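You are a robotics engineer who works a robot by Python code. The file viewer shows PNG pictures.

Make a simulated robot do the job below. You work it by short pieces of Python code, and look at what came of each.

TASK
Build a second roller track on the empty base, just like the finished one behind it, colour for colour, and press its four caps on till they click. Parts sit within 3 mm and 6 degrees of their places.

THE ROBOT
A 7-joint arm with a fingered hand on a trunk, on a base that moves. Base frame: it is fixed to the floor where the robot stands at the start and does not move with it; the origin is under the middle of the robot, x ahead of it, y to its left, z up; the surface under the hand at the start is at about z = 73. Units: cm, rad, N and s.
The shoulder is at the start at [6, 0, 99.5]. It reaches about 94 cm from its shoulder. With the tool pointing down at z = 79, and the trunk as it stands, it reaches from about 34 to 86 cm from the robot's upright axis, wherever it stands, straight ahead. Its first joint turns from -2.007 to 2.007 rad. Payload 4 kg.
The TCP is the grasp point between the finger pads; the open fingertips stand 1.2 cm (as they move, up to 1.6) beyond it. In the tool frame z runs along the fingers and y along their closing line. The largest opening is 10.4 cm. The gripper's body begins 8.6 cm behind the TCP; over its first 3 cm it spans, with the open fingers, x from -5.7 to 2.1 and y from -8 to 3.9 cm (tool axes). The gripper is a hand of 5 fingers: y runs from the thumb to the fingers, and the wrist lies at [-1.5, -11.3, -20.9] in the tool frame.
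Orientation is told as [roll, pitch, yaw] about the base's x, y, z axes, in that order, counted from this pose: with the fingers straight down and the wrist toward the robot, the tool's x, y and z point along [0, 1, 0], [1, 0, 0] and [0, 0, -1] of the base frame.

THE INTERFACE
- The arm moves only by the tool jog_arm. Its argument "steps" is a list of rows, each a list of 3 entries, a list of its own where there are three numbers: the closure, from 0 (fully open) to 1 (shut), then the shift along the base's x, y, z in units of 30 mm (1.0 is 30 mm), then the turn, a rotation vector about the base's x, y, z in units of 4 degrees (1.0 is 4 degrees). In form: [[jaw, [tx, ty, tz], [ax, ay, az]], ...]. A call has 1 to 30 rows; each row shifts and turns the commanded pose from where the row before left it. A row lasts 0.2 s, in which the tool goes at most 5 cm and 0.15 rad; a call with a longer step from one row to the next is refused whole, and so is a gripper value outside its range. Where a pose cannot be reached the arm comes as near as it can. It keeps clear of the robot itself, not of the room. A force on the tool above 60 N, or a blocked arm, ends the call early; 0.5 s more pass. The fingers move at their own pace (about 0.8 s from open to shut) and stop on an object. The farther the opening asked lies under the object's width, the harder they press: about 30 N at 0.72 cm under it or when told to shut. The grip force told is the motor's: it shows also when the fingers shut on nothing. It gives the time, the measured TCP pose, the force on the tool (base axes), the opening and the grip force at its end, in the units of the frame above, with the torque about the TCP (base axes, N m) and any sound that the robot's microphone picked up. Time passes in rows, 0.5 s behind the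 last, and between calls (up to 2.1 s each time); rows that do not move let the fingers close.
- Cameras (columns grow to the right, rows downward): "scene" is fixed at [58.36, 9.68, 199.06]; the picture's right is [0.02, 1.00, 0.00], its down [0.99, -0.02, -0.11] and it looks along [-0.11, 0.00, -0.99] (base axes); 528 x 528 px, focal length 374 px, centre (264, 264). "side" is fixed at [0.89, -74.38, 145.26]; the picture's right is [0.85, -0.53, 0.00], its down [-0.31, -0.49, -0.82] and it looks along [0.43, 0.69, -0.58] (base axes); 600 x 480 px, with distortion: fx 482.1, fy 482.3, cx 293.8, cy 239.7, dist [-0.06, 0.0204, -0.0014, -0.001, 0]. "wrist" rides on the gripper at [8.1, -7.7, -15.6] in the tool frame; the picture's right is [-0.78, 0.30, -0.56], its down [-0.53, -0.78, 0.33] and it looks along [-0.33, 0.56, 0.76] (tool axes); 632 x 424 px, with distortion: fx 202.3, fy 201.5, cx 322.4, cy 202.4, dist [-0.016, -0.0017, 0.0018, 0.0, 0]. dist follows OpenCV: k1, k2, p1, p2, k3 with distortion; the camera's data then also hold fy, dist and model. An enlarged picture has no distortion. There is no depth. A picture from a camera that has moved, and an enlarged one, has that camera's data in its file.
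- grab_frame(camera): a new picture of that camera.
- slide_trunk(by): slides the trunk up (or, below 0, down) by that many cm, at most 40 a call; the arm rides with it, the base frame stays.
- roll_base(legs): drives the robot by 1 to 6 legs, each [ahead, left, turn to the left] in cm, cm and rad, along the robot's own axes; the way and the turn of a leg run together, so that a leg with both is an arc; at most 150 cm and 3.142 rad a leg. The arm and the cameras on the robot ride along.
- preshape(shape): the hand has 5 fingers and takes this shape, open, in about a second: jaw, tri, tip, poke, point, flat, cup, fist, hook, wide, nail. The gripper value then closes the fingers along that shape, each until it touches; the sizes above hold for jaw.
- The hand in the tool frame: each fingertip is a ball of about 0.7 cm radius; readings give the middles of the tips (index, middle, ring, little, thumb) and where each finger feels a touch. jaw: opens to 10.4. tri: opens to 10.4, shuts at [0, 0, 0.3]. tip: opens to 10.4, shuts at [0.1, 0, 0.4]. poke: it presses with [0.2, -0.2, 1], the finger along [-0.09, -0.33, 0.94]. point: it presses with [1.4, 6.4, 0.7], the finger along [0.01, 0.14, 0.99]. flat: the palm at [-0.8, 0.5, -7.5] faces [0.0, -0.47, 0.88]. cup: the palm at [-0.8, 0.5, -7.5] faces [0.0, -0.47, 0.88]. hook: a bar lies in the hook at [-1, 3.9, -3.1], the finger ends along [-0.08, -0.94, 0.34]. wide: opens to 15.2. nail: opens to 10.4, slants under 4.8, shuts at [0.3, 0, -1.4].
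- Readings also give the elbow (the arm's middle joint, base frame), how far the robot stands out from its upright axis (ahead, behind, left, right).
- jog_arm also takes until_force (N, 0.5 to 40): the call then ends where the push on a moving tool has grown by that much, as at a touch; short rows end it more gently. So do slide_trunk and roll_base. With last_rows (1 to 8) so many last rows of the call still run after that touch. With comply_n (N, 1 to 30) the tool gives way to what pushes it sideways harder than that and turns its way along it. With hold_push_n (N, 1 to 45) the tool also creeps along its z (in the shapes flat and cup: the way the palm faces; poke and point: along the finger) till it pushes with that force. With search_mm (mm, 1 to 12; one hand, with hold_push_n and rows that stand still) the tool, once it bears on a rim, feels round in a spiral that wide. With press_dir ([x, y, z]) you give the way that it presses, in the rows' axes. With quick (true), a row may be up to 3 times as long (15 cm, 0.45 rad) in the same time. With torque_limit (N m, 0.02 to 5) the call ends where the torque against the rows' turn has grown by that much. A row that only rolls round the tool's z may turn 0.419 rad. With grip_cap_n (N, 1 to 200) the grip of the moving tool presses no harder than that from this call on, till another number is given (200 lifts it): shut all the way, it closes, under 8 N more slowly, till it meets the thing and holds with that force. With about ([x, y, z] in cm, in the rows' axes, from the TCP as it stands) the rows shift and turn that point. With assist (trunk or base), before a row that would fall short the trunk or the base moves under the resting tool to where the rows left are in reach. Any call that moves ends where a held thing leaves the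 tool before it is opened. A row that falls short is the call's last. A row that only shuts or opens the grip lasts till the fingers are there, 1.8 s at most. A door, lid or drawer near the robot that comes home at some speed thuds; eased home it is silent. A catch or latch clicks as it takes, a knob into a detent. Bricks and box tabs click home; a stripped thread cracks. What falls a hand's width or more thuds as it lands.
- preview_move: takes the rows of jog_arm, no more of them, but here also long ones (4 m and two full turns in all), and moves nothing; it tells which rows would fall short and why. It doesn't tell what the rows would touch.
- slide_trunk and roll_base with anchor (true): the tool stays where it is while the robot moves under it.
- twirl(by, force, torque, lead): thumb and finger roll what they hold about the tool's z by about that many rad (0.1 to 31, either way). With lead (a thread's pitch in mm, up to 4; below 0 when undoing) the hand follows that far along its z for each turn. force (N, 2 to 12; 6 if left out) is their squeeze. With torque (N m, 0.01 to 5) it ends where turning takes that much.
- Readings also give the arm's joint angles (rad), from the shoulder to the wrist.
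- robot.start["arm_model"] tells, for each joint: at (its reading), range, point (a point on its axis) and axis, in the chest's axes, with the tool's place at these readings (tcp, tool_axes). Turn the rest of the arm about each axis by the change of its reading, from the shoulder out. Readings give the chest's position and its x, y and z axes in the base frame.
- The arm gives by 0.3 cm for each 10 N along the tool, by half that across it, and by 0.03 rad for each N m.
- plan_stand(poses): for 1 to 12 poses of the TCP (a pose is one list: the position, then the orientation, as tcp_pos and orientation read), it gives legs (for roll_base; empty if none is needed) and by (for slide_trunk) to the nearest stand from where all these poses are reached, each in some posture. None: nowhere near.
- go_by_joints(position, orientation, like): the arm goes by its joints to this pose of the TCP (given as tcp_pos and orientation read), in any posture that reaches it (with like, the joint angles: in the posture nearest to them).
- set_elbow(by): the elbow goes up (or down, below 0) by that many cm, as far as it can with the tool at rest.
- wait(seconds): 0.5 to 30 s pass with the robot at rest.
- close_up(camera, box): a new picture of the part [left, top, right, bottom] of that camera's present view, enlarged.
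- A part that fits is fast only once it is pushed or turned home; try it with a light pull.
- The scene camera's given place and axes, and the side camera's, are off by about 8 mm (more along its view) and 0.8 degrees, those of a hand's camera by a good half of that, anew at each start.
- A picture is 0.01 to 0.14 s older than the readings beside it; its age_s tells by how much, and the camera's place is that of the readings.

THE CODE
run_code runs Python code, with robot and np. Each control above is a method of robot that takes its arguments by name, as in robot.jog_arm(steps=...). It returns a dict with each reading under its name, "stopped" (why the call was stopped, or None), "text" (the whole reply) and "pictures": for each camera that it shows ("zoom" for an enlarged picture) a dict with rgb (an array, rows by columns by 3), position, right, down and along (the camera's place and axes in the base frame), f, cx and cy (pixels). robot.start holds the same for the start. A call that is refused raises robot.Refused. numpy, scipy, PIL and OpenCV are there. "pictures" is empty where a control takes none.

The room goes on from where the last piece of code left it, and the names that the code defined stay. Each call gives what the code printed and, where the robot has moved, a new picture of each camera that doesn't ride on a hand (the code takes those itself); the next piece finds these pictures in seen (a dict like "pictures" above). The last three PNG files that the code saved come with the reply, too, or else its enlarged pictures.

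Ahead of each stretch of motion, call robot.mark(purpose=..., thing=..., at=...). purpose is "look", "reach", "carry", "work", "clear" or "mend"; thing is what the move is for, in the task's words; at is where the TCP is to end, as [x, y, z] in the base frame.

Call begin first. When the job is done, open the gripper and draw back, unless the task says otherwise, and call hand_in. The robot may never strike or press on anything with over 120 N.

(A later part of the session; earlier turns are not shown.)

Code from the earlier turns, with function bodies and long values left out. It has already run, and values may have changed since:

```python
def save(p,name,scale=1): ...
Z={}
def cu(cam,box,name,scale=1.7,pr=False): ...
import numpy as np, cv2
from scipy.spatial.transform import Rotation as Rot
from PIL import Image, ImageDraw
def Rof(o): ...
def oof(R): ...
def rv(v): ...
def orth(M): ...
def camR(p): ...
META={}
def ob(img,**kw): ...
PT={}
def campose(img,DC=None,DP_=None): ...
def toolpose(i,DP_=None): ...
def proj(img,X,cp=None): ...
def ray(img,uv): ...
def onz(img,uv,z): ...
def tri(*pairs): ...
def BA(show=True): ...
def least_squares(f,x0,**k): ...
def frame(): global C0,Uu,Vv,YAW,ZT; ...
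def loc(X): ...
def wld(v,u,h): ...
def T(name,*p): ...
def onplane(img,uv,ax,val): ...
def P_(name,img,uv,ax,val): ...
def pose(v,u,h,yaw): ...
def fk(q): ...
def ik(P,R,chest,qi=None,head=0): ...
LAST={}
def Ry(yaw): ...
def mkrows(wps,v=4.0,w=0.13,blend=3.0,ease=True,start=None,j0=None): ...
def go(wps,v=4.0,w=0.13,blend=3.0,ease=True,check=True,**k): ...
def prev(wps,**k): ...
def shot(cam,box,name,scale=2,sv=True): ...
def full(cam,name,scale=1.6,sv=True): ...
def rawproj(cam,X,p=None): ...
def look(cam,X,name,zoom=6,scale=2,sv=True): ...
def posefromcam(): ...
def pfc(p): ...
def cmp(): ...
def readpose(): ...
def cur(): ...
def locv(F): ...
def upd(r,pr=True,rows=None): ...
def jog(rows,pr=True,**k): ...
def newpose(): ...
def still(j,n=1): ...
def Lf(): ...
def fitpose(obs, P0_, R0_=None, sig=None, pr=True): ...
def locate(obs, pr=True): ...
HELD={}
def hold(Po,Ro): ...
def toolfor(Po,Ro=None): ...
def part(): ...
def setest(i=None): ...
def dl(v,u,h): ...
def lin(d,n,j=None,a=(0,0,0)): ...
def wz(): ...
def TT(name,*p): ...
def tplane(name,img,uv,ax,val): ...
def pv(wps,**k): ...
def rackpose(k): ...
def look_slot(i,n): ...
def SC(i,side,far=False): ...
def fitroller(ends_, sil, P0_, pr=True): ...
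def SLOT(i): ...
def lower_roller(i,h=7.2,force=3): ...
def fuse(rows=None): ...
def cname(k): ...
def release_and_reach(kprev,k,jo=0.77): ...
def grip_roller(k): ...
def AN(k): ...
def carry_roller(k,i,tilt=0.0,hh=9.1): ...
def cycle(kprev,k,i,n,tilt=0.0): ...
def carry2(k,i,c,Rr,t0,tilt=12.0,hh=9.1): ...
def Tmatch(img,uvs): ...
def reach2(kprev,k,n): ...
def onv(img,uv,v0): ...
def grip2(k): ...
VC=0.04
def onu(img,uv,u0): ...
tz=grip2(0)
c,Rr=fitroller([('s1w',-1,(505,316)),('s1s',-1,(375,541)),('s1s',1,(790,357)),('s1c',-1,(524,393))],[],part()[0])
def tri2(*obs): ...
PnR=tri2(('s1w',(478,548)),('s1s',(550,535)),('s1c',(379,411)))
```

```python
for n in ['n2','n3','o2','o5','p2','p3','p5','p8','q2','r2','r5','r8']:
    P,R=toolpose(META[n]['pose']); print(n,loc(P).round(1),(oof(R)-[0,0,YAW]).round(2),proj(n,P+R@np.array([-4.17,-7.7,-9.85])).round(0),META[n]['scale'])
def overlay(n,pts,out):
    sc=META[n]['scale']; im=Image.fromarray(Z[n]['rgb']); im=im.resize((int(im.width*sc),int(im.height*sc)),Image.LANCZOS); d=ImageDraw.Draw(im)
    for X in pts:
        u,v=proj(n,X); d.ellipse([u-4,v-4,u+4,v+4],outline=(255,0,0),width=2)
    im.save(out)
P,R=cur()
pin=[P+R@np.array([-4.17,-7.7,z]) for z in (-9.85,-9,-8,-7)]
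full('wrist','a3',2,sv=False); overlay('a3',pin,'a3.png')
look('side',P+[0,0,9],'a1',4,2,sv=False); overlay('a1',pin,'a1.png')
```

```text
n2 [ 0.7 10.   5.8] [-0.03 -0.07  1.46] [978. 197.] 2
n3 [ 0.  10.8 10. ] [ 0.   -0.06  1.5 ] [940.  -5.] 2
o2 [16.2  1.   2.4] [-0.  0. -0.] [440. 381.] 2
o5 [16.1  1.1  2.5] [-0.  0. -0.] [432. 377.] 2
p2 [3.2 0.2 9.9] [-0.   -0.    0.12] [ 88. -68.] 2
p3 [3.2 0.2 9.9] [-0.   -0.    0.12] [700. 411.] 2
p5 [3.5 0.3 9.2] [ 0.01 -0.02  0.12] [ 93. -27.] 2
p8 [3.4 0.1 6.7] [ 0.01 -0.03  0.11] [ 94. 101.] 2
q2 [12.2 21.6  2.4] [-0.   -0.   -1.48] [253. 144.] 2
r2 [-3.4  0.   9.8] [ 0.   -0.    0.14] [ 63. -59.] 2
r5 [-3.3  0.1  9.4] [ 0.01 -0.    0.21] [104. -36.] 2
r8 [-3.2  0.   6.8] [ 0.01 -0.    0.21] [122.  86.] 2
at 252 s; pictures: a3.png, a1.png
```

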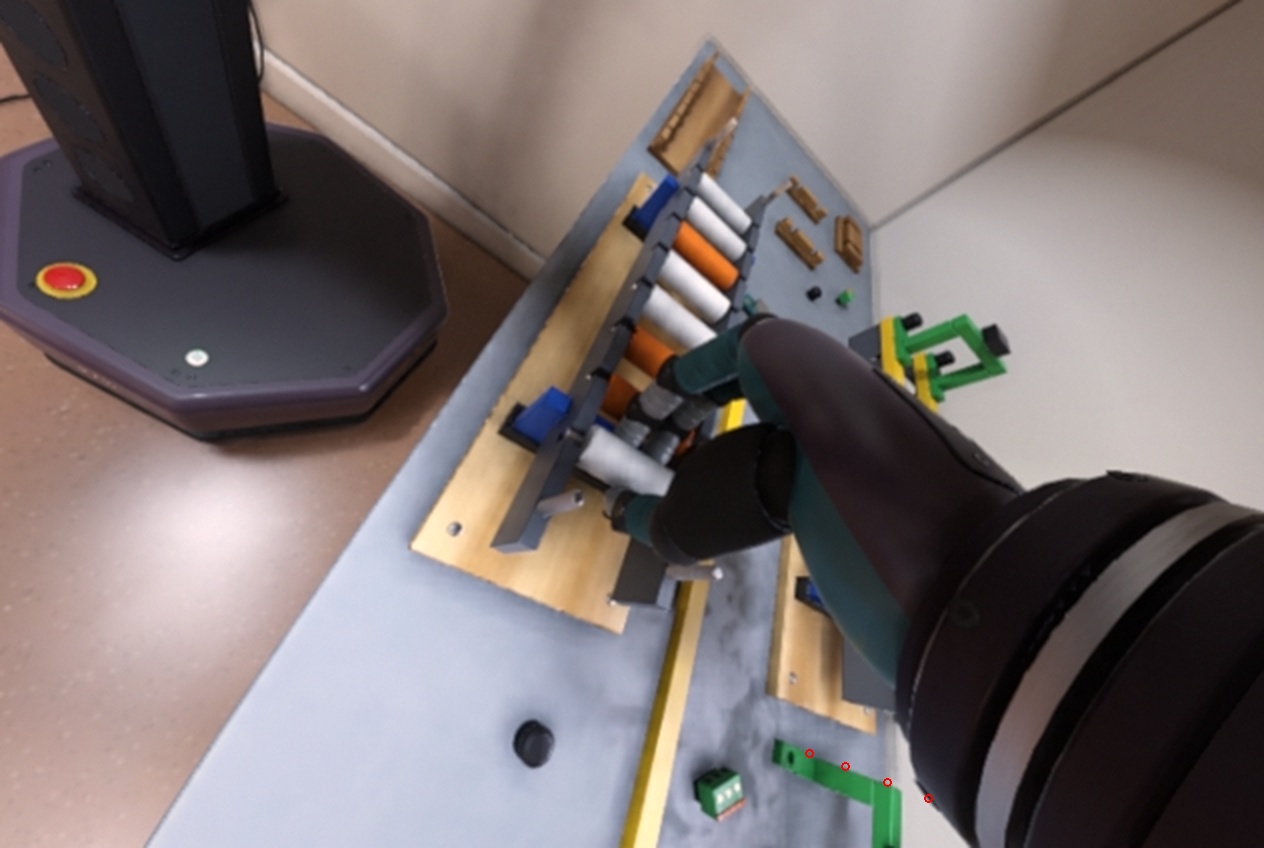

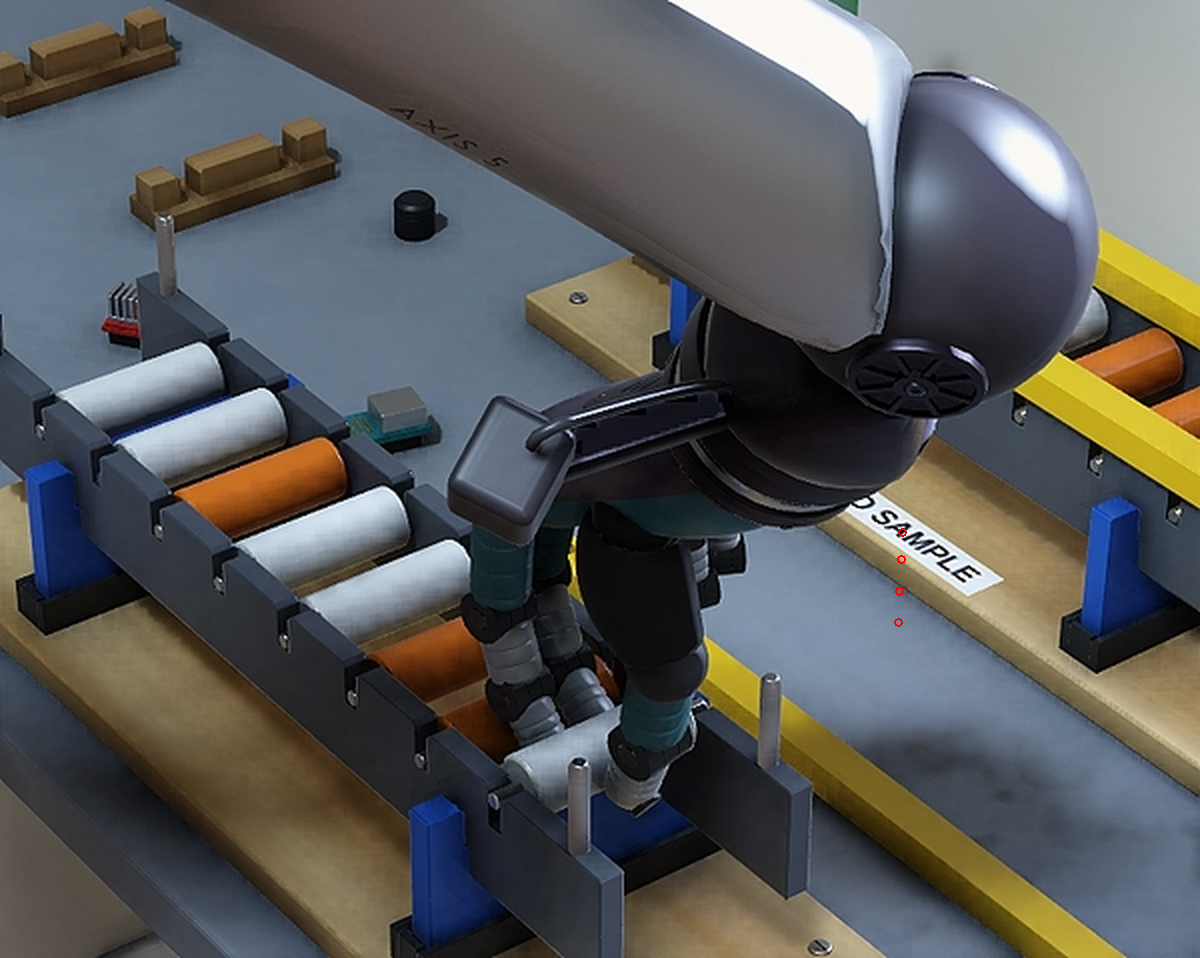

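```python
rad=np.radians
tests={'barA':(wld(11.07,-11.9,1.2),0),'near':(wld(-3.24,0,9.4),0),'nearH':(wld(-3.24,0,14),0),'barB':(wld(13.5,-42.6,1.2),74.6),'barB-':(wld(13.5,-42.6,1.2),-105.4),'far':(wld(3.35,0,9.4),0),
'stop+':(wld(23.1,-32.9,2.2),90),'stop-':(wld(23.1,-32.9,2.2),-90),'stopP+':(wld(0,-16,11.6),90),'stopP-':(wld(0,-16,11.6),-90),
'arch0':(wld(25.3,-25.25,7.2),-4.8),'archP-':(wld(0,12.5,16.6),-90),'arch90':(wld(25.3,-25.25,7.2),85.2),'archP0':(wld(0,12.5,16.6),0),
'cap1':(wld(.86,-32.5,1.3),0),'cap2':(wld(3.44,-24.2,1.3),0),'cap3':(wld(20.36,26.5,1.3),20),'cap4':(wld(4.05,-60.2,1.3),-30),
'pnR':(wld(-3.24,-16,11.6),0),'pnL':(wld(-3.24,16,11.6),0),'pfL':(wld(3.3,16,11.6),0)}
for chest in [np.array([1.15,21.8,107.8]),np.array([1,-5,107.8]),np.array([1,-5,99.5]),np.array([2,-10,102])]:
    print(chest)
    for n,(P,y) in tests.items():
        qi=np.array([-np.arctan2(P[1]-chest[1],P[0]-chest[0]),0.9,0.1,1.7,0,0.3,0])
        q,e,pts=ik(P,Ry(YAW+rad(y)),chest,qi)
        print('  %-7s e=%.1f'%(n,e),q.round(2),'reach %.0f'%np.linalg.norm(pts[5]-pts[1]))
```

```text
[  1.15  21.8  107.8 ]
  barA    e=0.0 [ 0.96  1.14  0.56  1.6  -0.41  0.03 -0.49] reach 49
  near    e=0.0 [ 0.8   0.61  0.31  2.29 -0.68 -0.33  0.04] reach 29
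  nearH   e=0.0 [ 1.13  0.52  0.68  2.3  -0.59 -0.12 -0.08] reach 28
  barB    e=12.4 [ 0.89  1.68  0.67  0.08 -0.17  1.53 -2.25] reach 70
  barB-   e=1.1 [ 0.63  1.71 -0.17  0.08 -0.47  1.1   1.35] reach 70
  far     e=0.0 [ 0.75  0.69  0.39  2.11 -0.5  -0.2  -0.07] reach 34
  stop+   e=13.2 [ 0.71  1.66  0.67  0.08 -0.2   1.57 -2.31] reach 70
  stop-   e=0.7 [ 0.46  1.7  -0.18  0.08 -0.45  1.06  1.25] reach 70
  stopP+  e=0.0 [ 1.02  1.08  0.52  1.2   0.01  1.38 -2.3 ] reach 58
  stopP-  e=0.0 [-0.26  0.92 -0.86  1.87  0.16  0.31  1.08] reach 41
  arch0   e=0.0 [ 0.69  1.36  0.32  0.67  0.15  0.62 -0.79] reach 66
  archP-  e=0.0 [-0.8   0.58 -0.57  1.99 -0.45  0.84  2.11] reach 38
  arch90  e=9.7 [ 0.63  1.61  0.61  0.08 -0.07  1.61 -2.14] reach 70
  archP0  e=0.0 [ 0.22  0.31  0.19  2.34 -0.19 -0.15  0.06] reach 27
  cap1    e=0.0 [ 1.34  1.3   0.65  1.23 -0.02  0.47 -1.27] reach 57
  cap2    e=0.0 [ 1.31  1.24  0.7   1.47 -0.24  0.26 -0.99] reach 52
  cap3    e=0.0 [-0.08  1.07  0.19  1.53 -0.18 -0.07 -0.12] reach 51
  cap4    e=6.8 [ 1.09  1.71  0.5   0.08 -0.04  0.73 -0.83] reach 70
  pnR     e=0.0 [ 1.52  0.88  0.84  1.93 -0.26  0.19 -0.84] reach 40
  pnL     e=0.0 [-0.06  0.45  0.01  2.45  0.02 -0.4  -0.02] reach 24
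  pfL     e=0.0 [-0.07  0.53  0.01  2.25  0.02 -0.28 -0.02] reach 30
[  1.   -5.  107.8]
  barA    e=0.0 [-0.03  0.95  0.02  1.85 -0.02 -0.31 -0.02] reach 42
  near    e=0.0 [-0.62  0.59 -0.17  2.31  0.47 -0.38 -0.05] reach 28
  nearH   e=0.0 [-0.79  0.43 -0.35  2.32  0.57 -0.21 -0.15] reach 28
  barB    e=0.0 [ 0.68  1.54  0.37  0.47  0.21  1.42 -2.06] reach 68
  barB-   e=0.0 [-0.02  1.32 -0.55  1.08 -0.16  0.83  1.74] reach 60
  far     e=0.0 [-0.6   0.66 -0.23  2.11  0.37 -0.24 -0.01] reach 34
  stop+   e=2.7 [ 0.4   1.69  0.37  0.08  0.2   1.61 -2.05] reach 70
  stop-   e=0.0 [-0.11  1.37 -0.46  0.85 -0.25  0.92  1.67] reach 64
  stopP+  e=0.0 [ 0.82  0.9   0.74  1.76  0.06  0.85 -1.93] reach 45
  stopP-  e=0.0 [-0.92  0.87 -0.83  1.94 -0.05  0.67  1.8 ] reach 40
  arch0   e=0.0 [ 0.27  1.06  0.16  1.27 -0.05  0.18 -0.18] reach 56
  archP-  e=0.0 [-1.13  0.87 -0.48  1.42 -0.14  1.33  2.29] reach 53
  arch90  e=0.7 [ 0.29  1.63  0.3   0.08  0.32  1.6  -1.86] reach 70
  archP0  e=0.0 [-1.4   0.65 -0.8   2.02  0.14  0.14  0.63] reach 37
  cap1    e=0.0 [ 0.85  0.96  0.33  1.96 -0.65 -0.28 -0.12] reach 39
  cap2    e=0.0 [ 0.47  0.92  0.17  2.02 -0.39 -0.4  -0.07] reach 37
  cap3    e=0.0 [-0.76  1.3  -0.21  0.97 -0.01  0.26  0.35] reach 62
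  cap4    e=0.0 [ 1.06  1.21  0.38  1.26 -0.17  0.14 -0.42] reach 57
  pnR     e=0.0 [ 0.24  0.48  0.12  2.37 -0.23 -0.34  0.02] reach 26
  pnL     e=0.0 [-1.53  0.81 -0.79  2.02  0.35  0.08  0.61] reach 37
  pfL     e=0.0 [-1.3   0.84 -0.69  1.85  0.25  0.12  0.6 ] reach 42
[ 1.  -5.  99.5]
  barA    e=0.0 [-0.02  0.73  0.03  1.91 -0.02 -0.14 -0.02] reach 40
  near    e=0.0 [-1.14  0.37 -0.73  2.31  0.35 -0.05  0.09] reach 28
  nearH   e=0.0 [-1.38  0.24 -0.98  2.28 -0.3   0.13  0.68] reach 29
  barB    e=0.0 [ 0.71  1.37  0.4   0.59  0.2   1.47 -2.  ] reach 67
  barB-   e=0.0 [-0.02  1.14 -0.52  1.15 -0.23  0.91  1.69] reach 59
  far     e=0.0 [-0.85  0.46 -0.52  2.12  0.16  0.01  0.2 ] reach 34
  stop+   e=2.0 [ 0.4   1.58  0.35  0.08  0.23  1.72 -1.99] reach 70
  stop-   e=0.0 [-0.12  1.21 -0.44  0.92 -0.28  0.99  1.61] reach 63
  stopP+  e=0.0 [ 0.71  0.64  0.58  1.75  0.33  1.05 -2.03] reach 45
  stopP-  e=0.0 [-0.61  0.49 -0.41  1.92 -0.56  0.95  2.1 ] reach 40
  arch0   e=0.0 [ 0.26  0.9   0.15  1.29 -0.    0.32 -0.19] reach 56
  archP-  e=0.0 [-1.09  0.72 -0.42  1.37 -0.23  1.5   2.27] reach 54
  arch90  e=0.5 [ 0.29  1.51  0.29  0.08  0.34  1.7  -1.79] reach 70
  archP0  e=0.0 [-1.03  0.32 -0.32  1.97 -0.71  0.45  1.26] reach 39
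  cap1    e=0.0 [ 1.06  0.78  0.6   2.02 -0.48 -0.06 -0.3 ] reach 37
  cap2    e=0.0 [ 0.6   0.68  0.33  2.08 -0.4  -0.2  -0.06] reach 35
  cap3    e=0.0 [-0.75  1.13 -0.18  1.04 -0.05  0.36  0.34] reach 61
  cap4    e=0.0 [ 1.05  1.02  0.36  1.32 -0.05  0.24 -0.46] reach 55
  pnR     e=0.0 [ 0.71  0.21  0.63  2.35 -0.16 -0.02 -0.05] reach 27
  pnL     e=0.0 [-1.59  0.58 -0.87  2.01 -0.12  0.28  0.94] reach 38
  pfL     e=0.0 [-1.3   0.61 -0.68  1.84 -0.15  0.3   0.87] reach 42
[  2 -10 102]
  barA    e=0.0 [-0.24  0.79 -0.07  1.92  0.12 -0.2   0.  ] reach 40
  near    e=0.0 [-1.3   0.52 -0.75  2.26  0.45 -0.06  0.18] reach 30
  nearH   e=0.0 [-1.51  0.42 -0.99  2.25  0.08  0.09  0.51] reach 30
  barB    e=0.0 [ 0.73  1.3   0.47  0.85  0.16  1.27 -1.98] reach 64
  barB-   e=0.0 [-0.14  1.16 -0.56  1.24 -0.17  0.87  1.76] reach 57
  far     e=0.0 [-1.05  0.58 -0.6   2.08  0.28 -0.    0.27] reach 36
  stop+   e=0.0 [ 0.33  1.62  0.26  0.08  0.33  1.69 -1.96] reach 70
  stop-   e=0.0 [-0.22  1.23 -0.47  0.98 -0.25  0.98  1.69] reach 62
  stopP+  e=0.0 [ 0.7   0.69  0.69  1.83  0.28  0.89 -1.94] reach 43
  stopP-  e=0.0 [-0.82  0.59 -0.53  1.91 -0.42  0.94  2.13] reach 40
  arch0   e=0.0 [ 0.13  0.91  0.08  1.37 -0.02  0.23 -0.07] reach 54
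  archP-  e=0.0 [-1.15  0.84 -0.43  1.25 -0.16  1.54  2.31] reach 57
  arch90  e=0.0 [ 0.29  1.38  0.36  0.43  0.28  1.47 -1.8 ] reach 68
  archP0  e=0.0 [-1.36  0.49 -0.61  1.89 -0.44  0.4   1.16] reach 41
  cap1    e=0.0 [ 0.73  0.75  0.33  2.12 -0.55 -0.27 -0.05] reach 34
  cap2    e=0.0 [ 0.31  0.71  0.15  2.14 -0.26 -0.34 -0.03] reach 34
  cap3    e=0.0 [-0.82  1.25 -0.21  0.87 -0.09  0.42  0.46] reach 63
  cap4    e=0.0 [ 1.02  0.99  0.34  1.5  -0.16  0.09 -0.31] reach 51
  pnR     e=0.0 [-0.05  0.24  0.02  2.4   0.01 -0.14 -0.01] reach 25
  pnL     e=0.0 [-1.62  0.71 -0.83  1.9  -0.04  0.31  1.  ] reach 41
  pfL     e=0.0 [-1.37  0.74 -0.69  1.74 -0.09  0.33  0.93] reach 45
at 252 s; pictures: none, as the robot has not moved
```

```python
a,b=loc(PT['yA_l']),loc(PT['yA_r']); print(a.round(2),b.round(2))
cA=(PT['yA_l']+PT['yA_r'])/2; dA=PT['yA_l']-PT['yA_r']; yA=np.arctan2(dA[1],dA[0])-np.pi/2; print(loc(cA).round(2),yA-YAW)
gA=np.array([cA[0],cA[1],ZT+1.2]); RA=Ry(yA)
P,R=cur()
robot.mark(purpose='clear',thing='white roller',at=(P+[0,0,3]).tolist())
jog(still(0.78,1)+lin([0,0,0.8],1,0.78)+lin([0,0,2.0],1,0.78),pr=False)
robot.mark(purpose='reach',thing='yellow bar',at=gA.tolist())
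P,R=cur(); l=loc(P)
def Rmix(Ra,Rb,s): return rv(s*Rot.from_matrix(Rb@Ra.T).as_rotvec())@Ra
wps=[(wld(l[0],l[1],14.2),R,0.76),(wld(10.5,-12,14.0),Rmix(R,RA,0.8),0.73),(gA+[0,0,7],RA,0.73),(gA+[0,0,2.4],RA,0.73)]
kw=dict(v=3.5,w=0.14,blend=[2.0,4,2])
assert pv(wps,**kw); go(wps,**kw); print(LAST['joint angles'])
look('wrist',wld(11,-8,1.2),'b1w',1.8); look('side',wld(6,-13,7),'b1s',5); look('scene',wld(8,-8,3),'b1c',4)
```

```text
[11.1   4.09  1.2 ] [ 11.03 -27.9    1.2 ]
[ 11.07 -11.91   1.2 ] -0.002392586920165571
16 every row is in reach
t 258.3 loc [ 11.08 -11.92   3.61] read [ 11.01 -11.96   3.68] ori [ 0.001  0.002 -0.004] F [0.2 0.1 0. ] Tq [-0.03  0.01 -0.01] open 2.6 gf 0.1 stop None
[0.935, 1.056, 0.506, 1.621, 0.431, 0.068, -1.264]
at 258 s; pictures: scene, side, b1w.png, b1s.png, b1c.png
```

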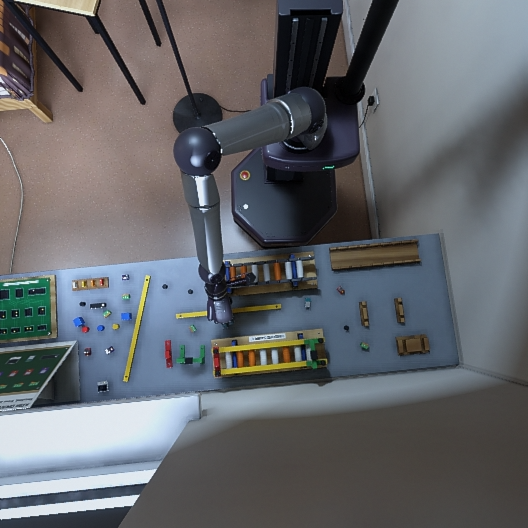

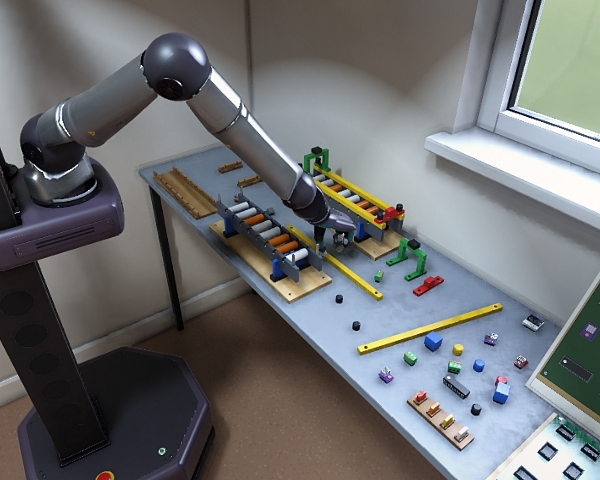

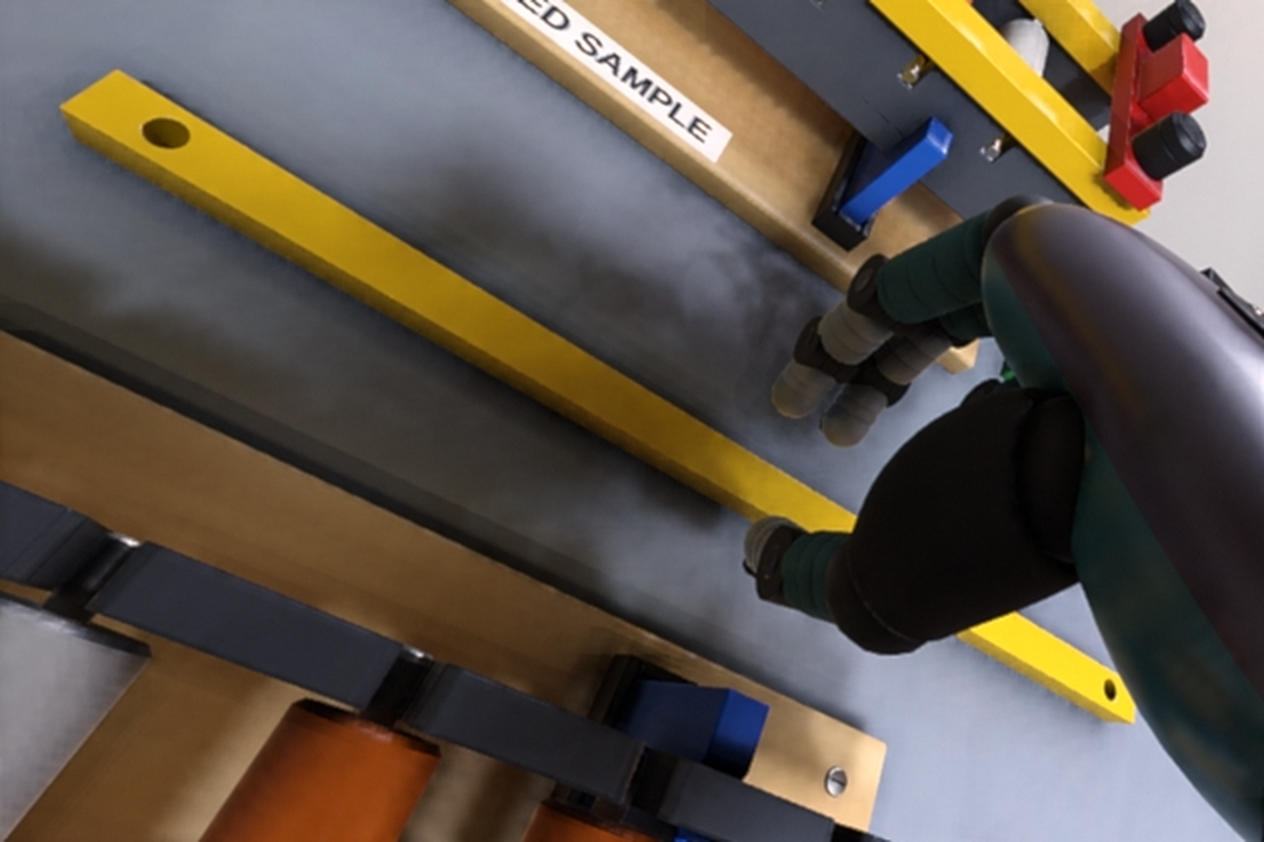

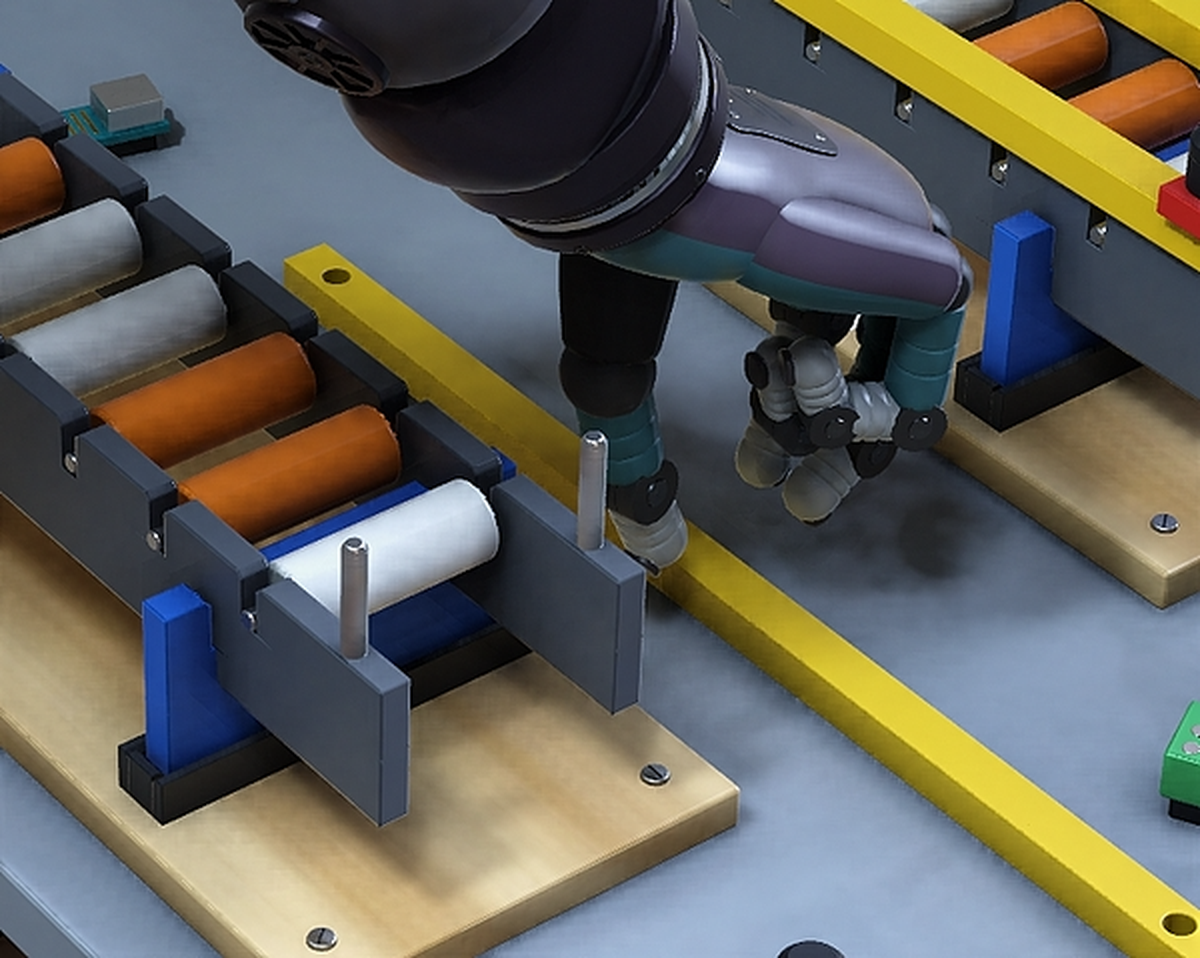

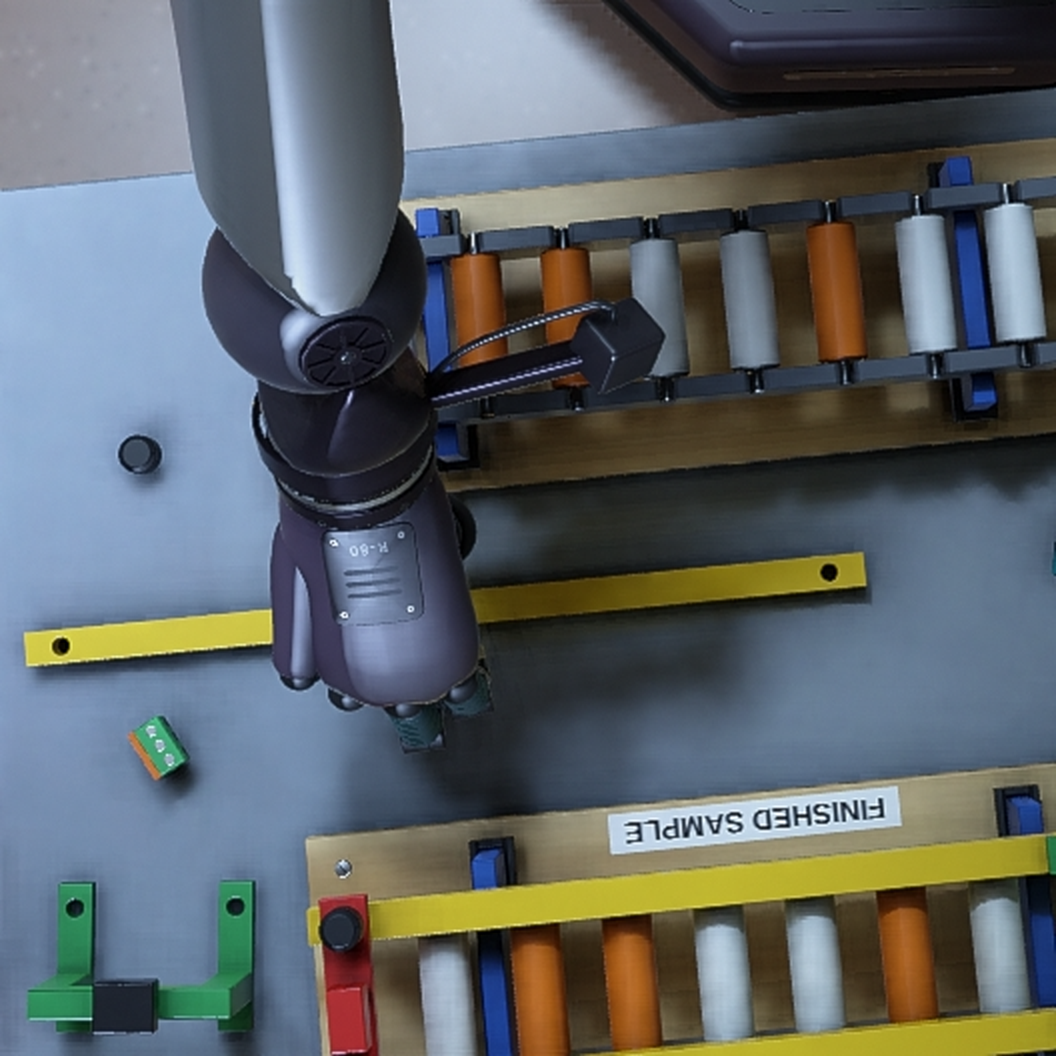

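```python
locate(Tmatch('b1c',[(333,543),(401,535),(344,615),(411,609)])+[('b1w','yA_l',(166,132)),('b1w','yA_r',(1110,690)),('b1w','b_fr',(836,781))])
for n,uv in [('yA_l',[('b1c',(828,572)),('b1s',(336,276))]),('yA_r',[('b1c',(61,646)),('b1s',(1179,924))])]: tri2(*uv)
go([(gA+[0,0,1.6],RA),(gA,RA)],v=0.5,blend=0.3,ease=False,until_force=4)
jog(still(1.0,1),grip_cap_n=8); print(LAST['fingertips'])
look('wrist',wld(11,-8,1.2),'b2w',1.8); look('side',wld(6,-13,7),'b2s',5); look('scene',wld(8,-12,3),'b2c',4.5)
```

```text
hand [ 11.02 -11.9    3.55] moved [-0.06  0.02 -0.06] [-0.0009  0.0004 -0.0003] res [-0. -0. -1. -1. -0. -0. -1. -0.  0.  1.  0.  1. -1.  1.]
[11.1   4.07  1.19] res [[0.0, -0.0], [1.0, 0.0]]
[ 11.05 -27.89   1.14] res [[0.0, -0.0], [0.0, -0.0]]
t 259.9 loc [ 11.04 -11.92   1.24] read [ 10.89 -12.04   1.43] ori [-0.001 -0.003  0.   ] F [0.  0.2 0.2] Tq [ 0.03  0.01 -0.01] open 2.6 gf 0.1 stop None
t 261.1 loc [ 11.02 -11.94   1.28] read [ 10.89 -12.05   1.43] ori [-0.001 -0.004  0.001] F [ 0.9 -1.1 -0.3] Tq [ 0.03 -0.01  0.03] open 0.94 gf 8.6 stop None
    mean force: [0.23, -0.22, -0.2] | touch: [[0.86, 0.69, 0.46], [-0.9, 0.64, 0.28], -, -, [-0.02, -0.71, 0.23]]
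[[0.85, 1.17, 0.38], [-0.73, 1.19, 0.36], [-2.47, -0.7, -5.78], [-3.58, -0.81, -6.54], [0.04, -1.34, 0.31]]
at 261 s; pictures: scene, side, b2w.png, b2s.png, b2c.png
```

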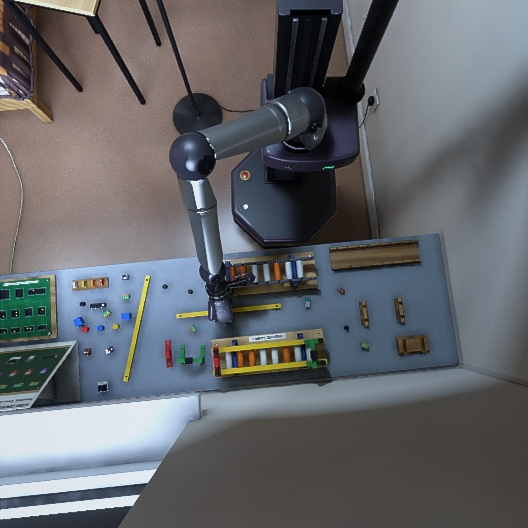

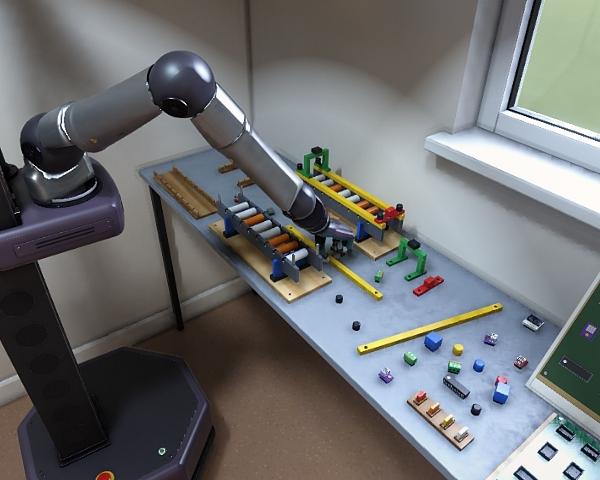

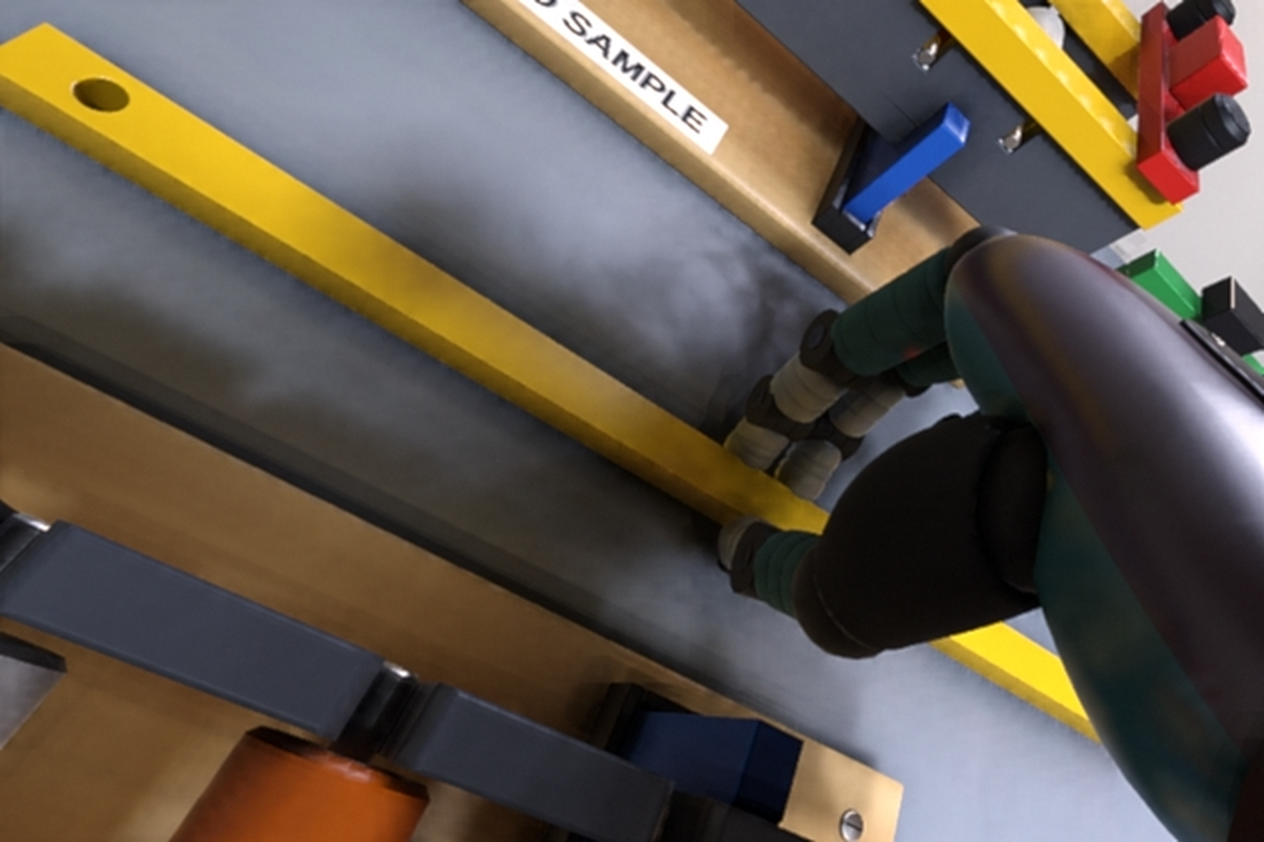

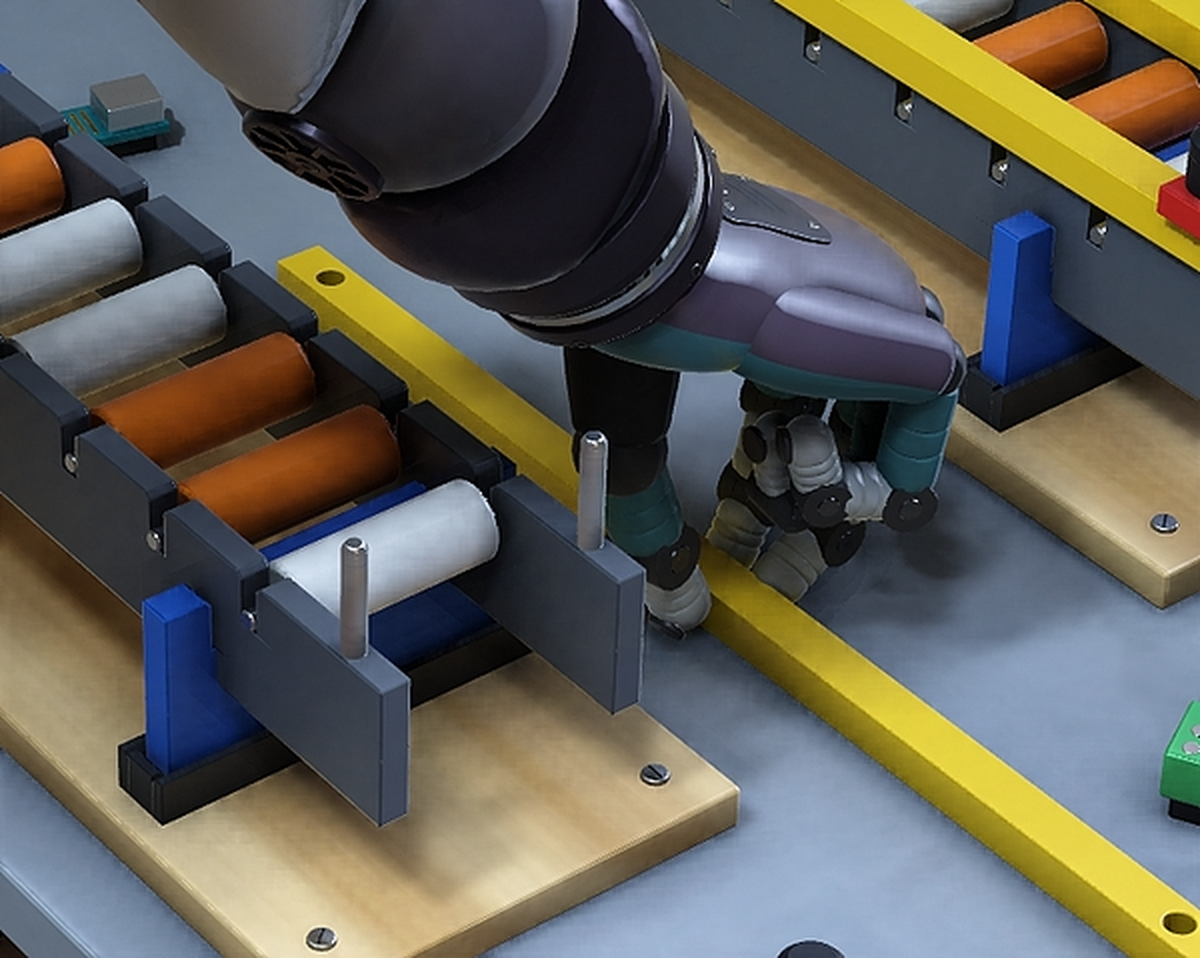

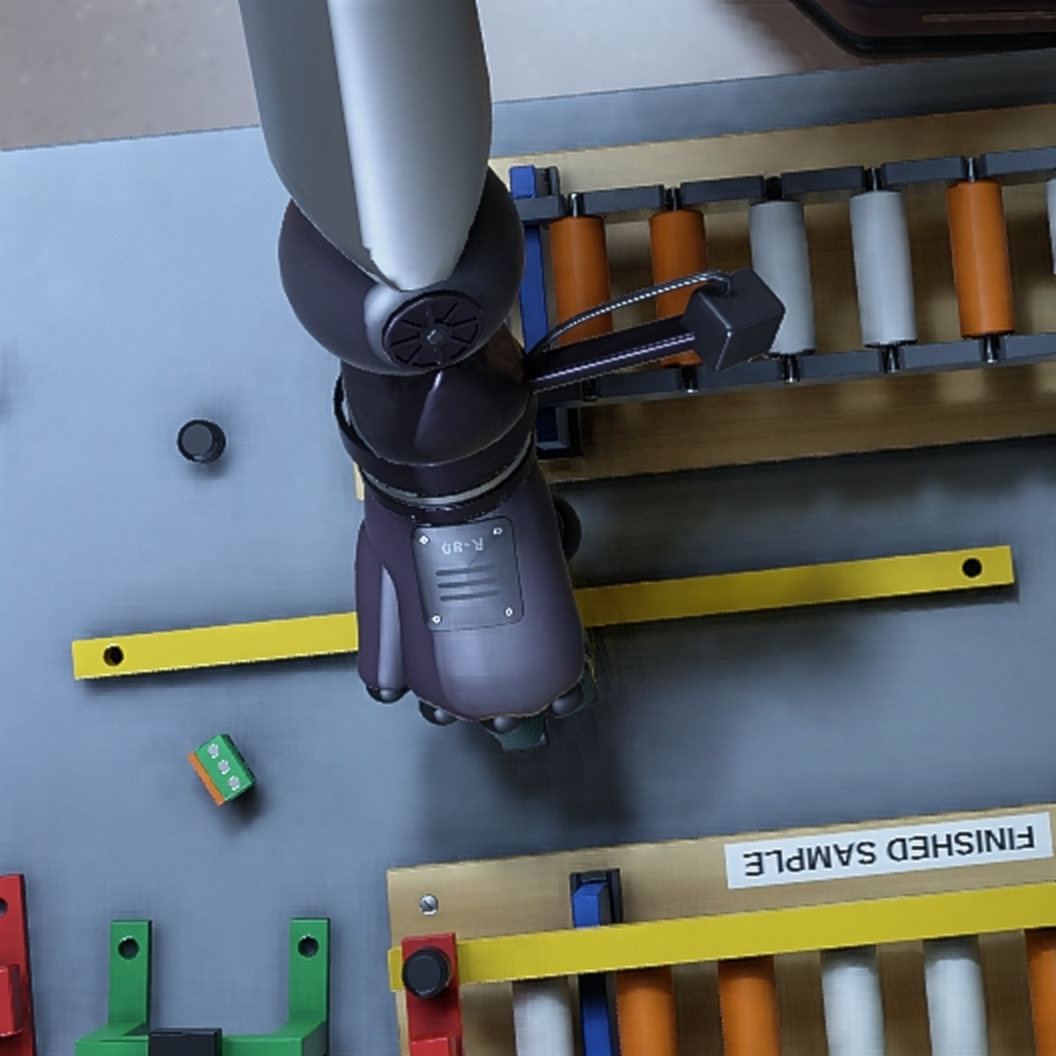

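```python
locate(Tmatch('b2c',[(424,540),(498,531),(436,619),(509,612)])+[('b2w','b_fr',(851,825))])
HL,HR=(0,16,0),(0,-16,0)
Po,Ro=fitpose([('b2c',HL,(972,568)),('b2c',HR,(114,656)),('b2s',HL,(330,278)),('b2s',HR,(1179,923)),('b2w',HL,(101,95))],gA,sig=[1,1,1,.002,.002,.1])
hold(Po,Ro)
look('scene',wld(0,15,9),'pc',10); look('side',wld(0,16,10),'ps',10)
Pt,Rt=toolfor(wld(-3.22,-0.05,12.9))
P,R=cur()
wps=[(P+[0,0,13.6],R),(Pt+[0,0,2.0],Rt),(Pt,Rt)]
kw=dict(v=3.0,blend=[2.5,2.0])
r=prev(wps,**kw)
```

```text
hand [ 11.02 -11.95   1.26] moved [-0.   -0.01 -0.01] [ 0.0001  0.0003 -0.0001] res [ 0. -0. -0. -1.  1. -0. -0. -0. -1.  1.]
part at [ 11.   -11.85   1.15] tilt deg (about v,u,z) [0.03 0.   0.26] sd [0.04 0.05 0.07] [0.1  0.11 0.12]
  res [ 1. -1.  0. -0. -0. -0. -0. -1.  1.  1.]
in tool [ 0.1  -0.02  0.11]
14 rows
every row is in reach
fingertips at the last pose, as now bent (base frame): [[44.3, 10.7, 85.6], [44.4, 9.0, 85.6], [42.6, 7.2, 91.8], [42.6, 6.1, 92.5], [41.9, 9.7, 85.7]]
at 261 s; pictures: scene, side, pc.png, ps.png
```

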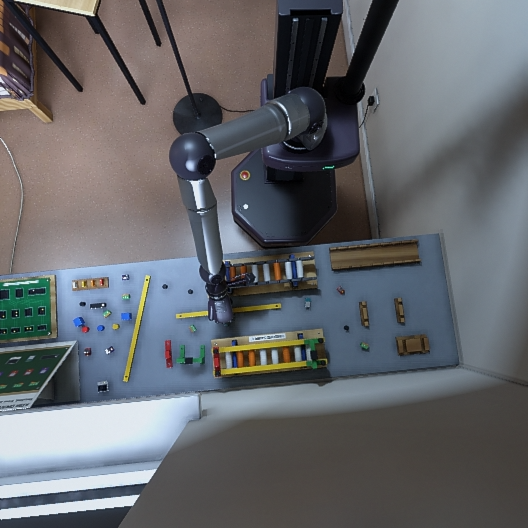

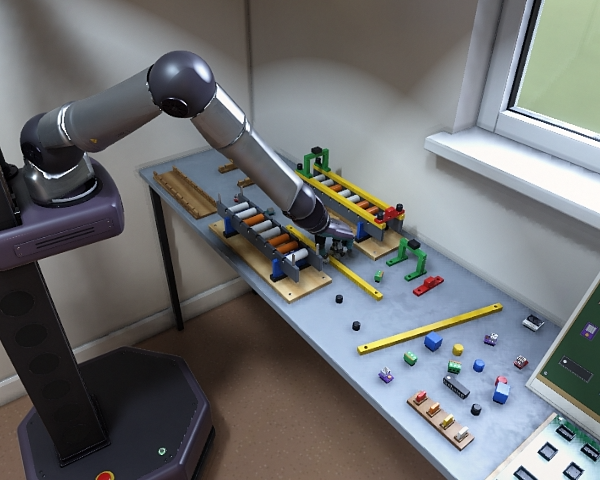

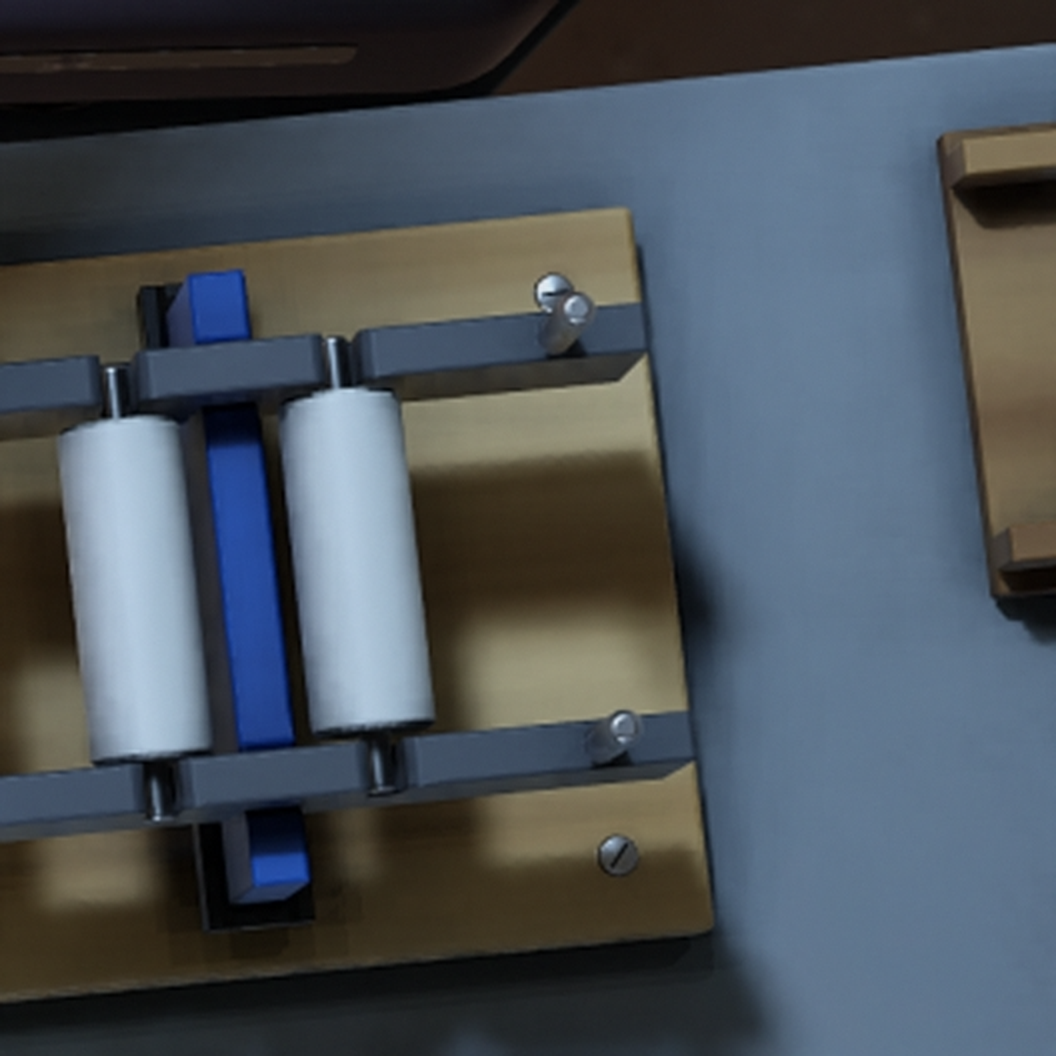

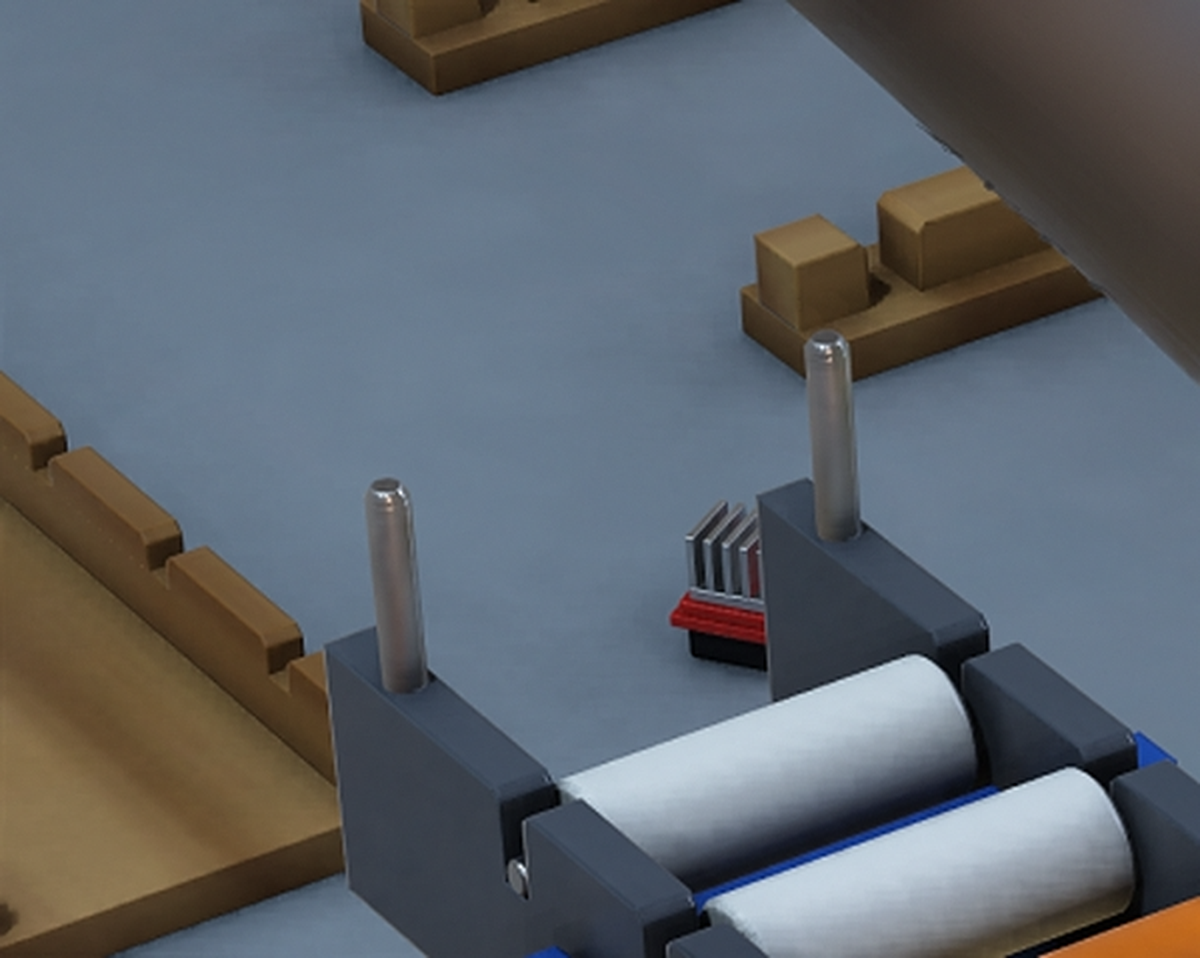

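```python
PnL=tri2(('pc',(576,307)),('ps',(386,485))); PfL=tri2(('pc',(623,725)),('ps',(826,338)))
for nm,uv in [('r7 near axle end',(115,367)),('r7 far',(161,820)),('r8 near',(336,338)),('r8 far',(384,793))]: print(nm,loc(onz('pc',uv,ZT+7.15)).round(2))
def barpose(PL,PR,h):
    c=(PL+PR)/2; d=PL-PR; return np.array([c[0],c[1],ZT+h]),rv([0,0,np.arctan2(d[1],d[0])-np.pi/2-YAW])@Lf()
Pt,Rt=toolfor(*barpose(PnL,PnR,12.9))
robot.mark(purpose='carry',thing='yellow bar',at=(Pt-[0,0,3.5]).tolist())
P,R=cur()
wps=[(P+[0,0,13.6],R),(Pt+[0,0,2.0],Rt),(Pt,Rt)]
go(wps,v=2.8,blend=[2.5,2.0]); print(LAST['joint angles'])
def look_bar(n,vv):
    look('wrist',wld(vv,12,12),n+'w',2.2); look('scene',wld(vv,0,12),n+'c',4,3); look('side',wld(vv,-16,11.5),n+'s',12)
look_bar('b3',-3.2)
```

```text
[-3.23 15.92 11.06] res [[-0.0, 0.0], [-0.0, -0.0]]
[ 3.37 15.9  11.05] res [[-0.0, 0.0], [-1.0, -0.0]]
r7 near axle end [-3.49  8.96  7.15]
r7 far [3.88 8.92 7.15]
r8 near [-3.61 12.56  7.15]
r8 far [ 3.79 12.53  7.15]
t 264.6 loc [-3.14 -0.17 13.05] read [-3.21 -0.27 13.12] ori [-0.003 -0.006 -0.006] F [ 0.1  0.6 -0.8] Tq [ 0.01 -0.    0.01] open 0.86 gf 8.0 stop None
    touch: [[0.91, 0.66, 0.33], [-0.97, 0.62, 0.41], -, -, [-0.05, -0.71, 0.23]]
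[1.323, 0.667, 0.892, 2.297, 0.513, -0.157, -1.279]
at 265 s; pictures: scene, side, b3w.png, b3c.png, b3s.png
```

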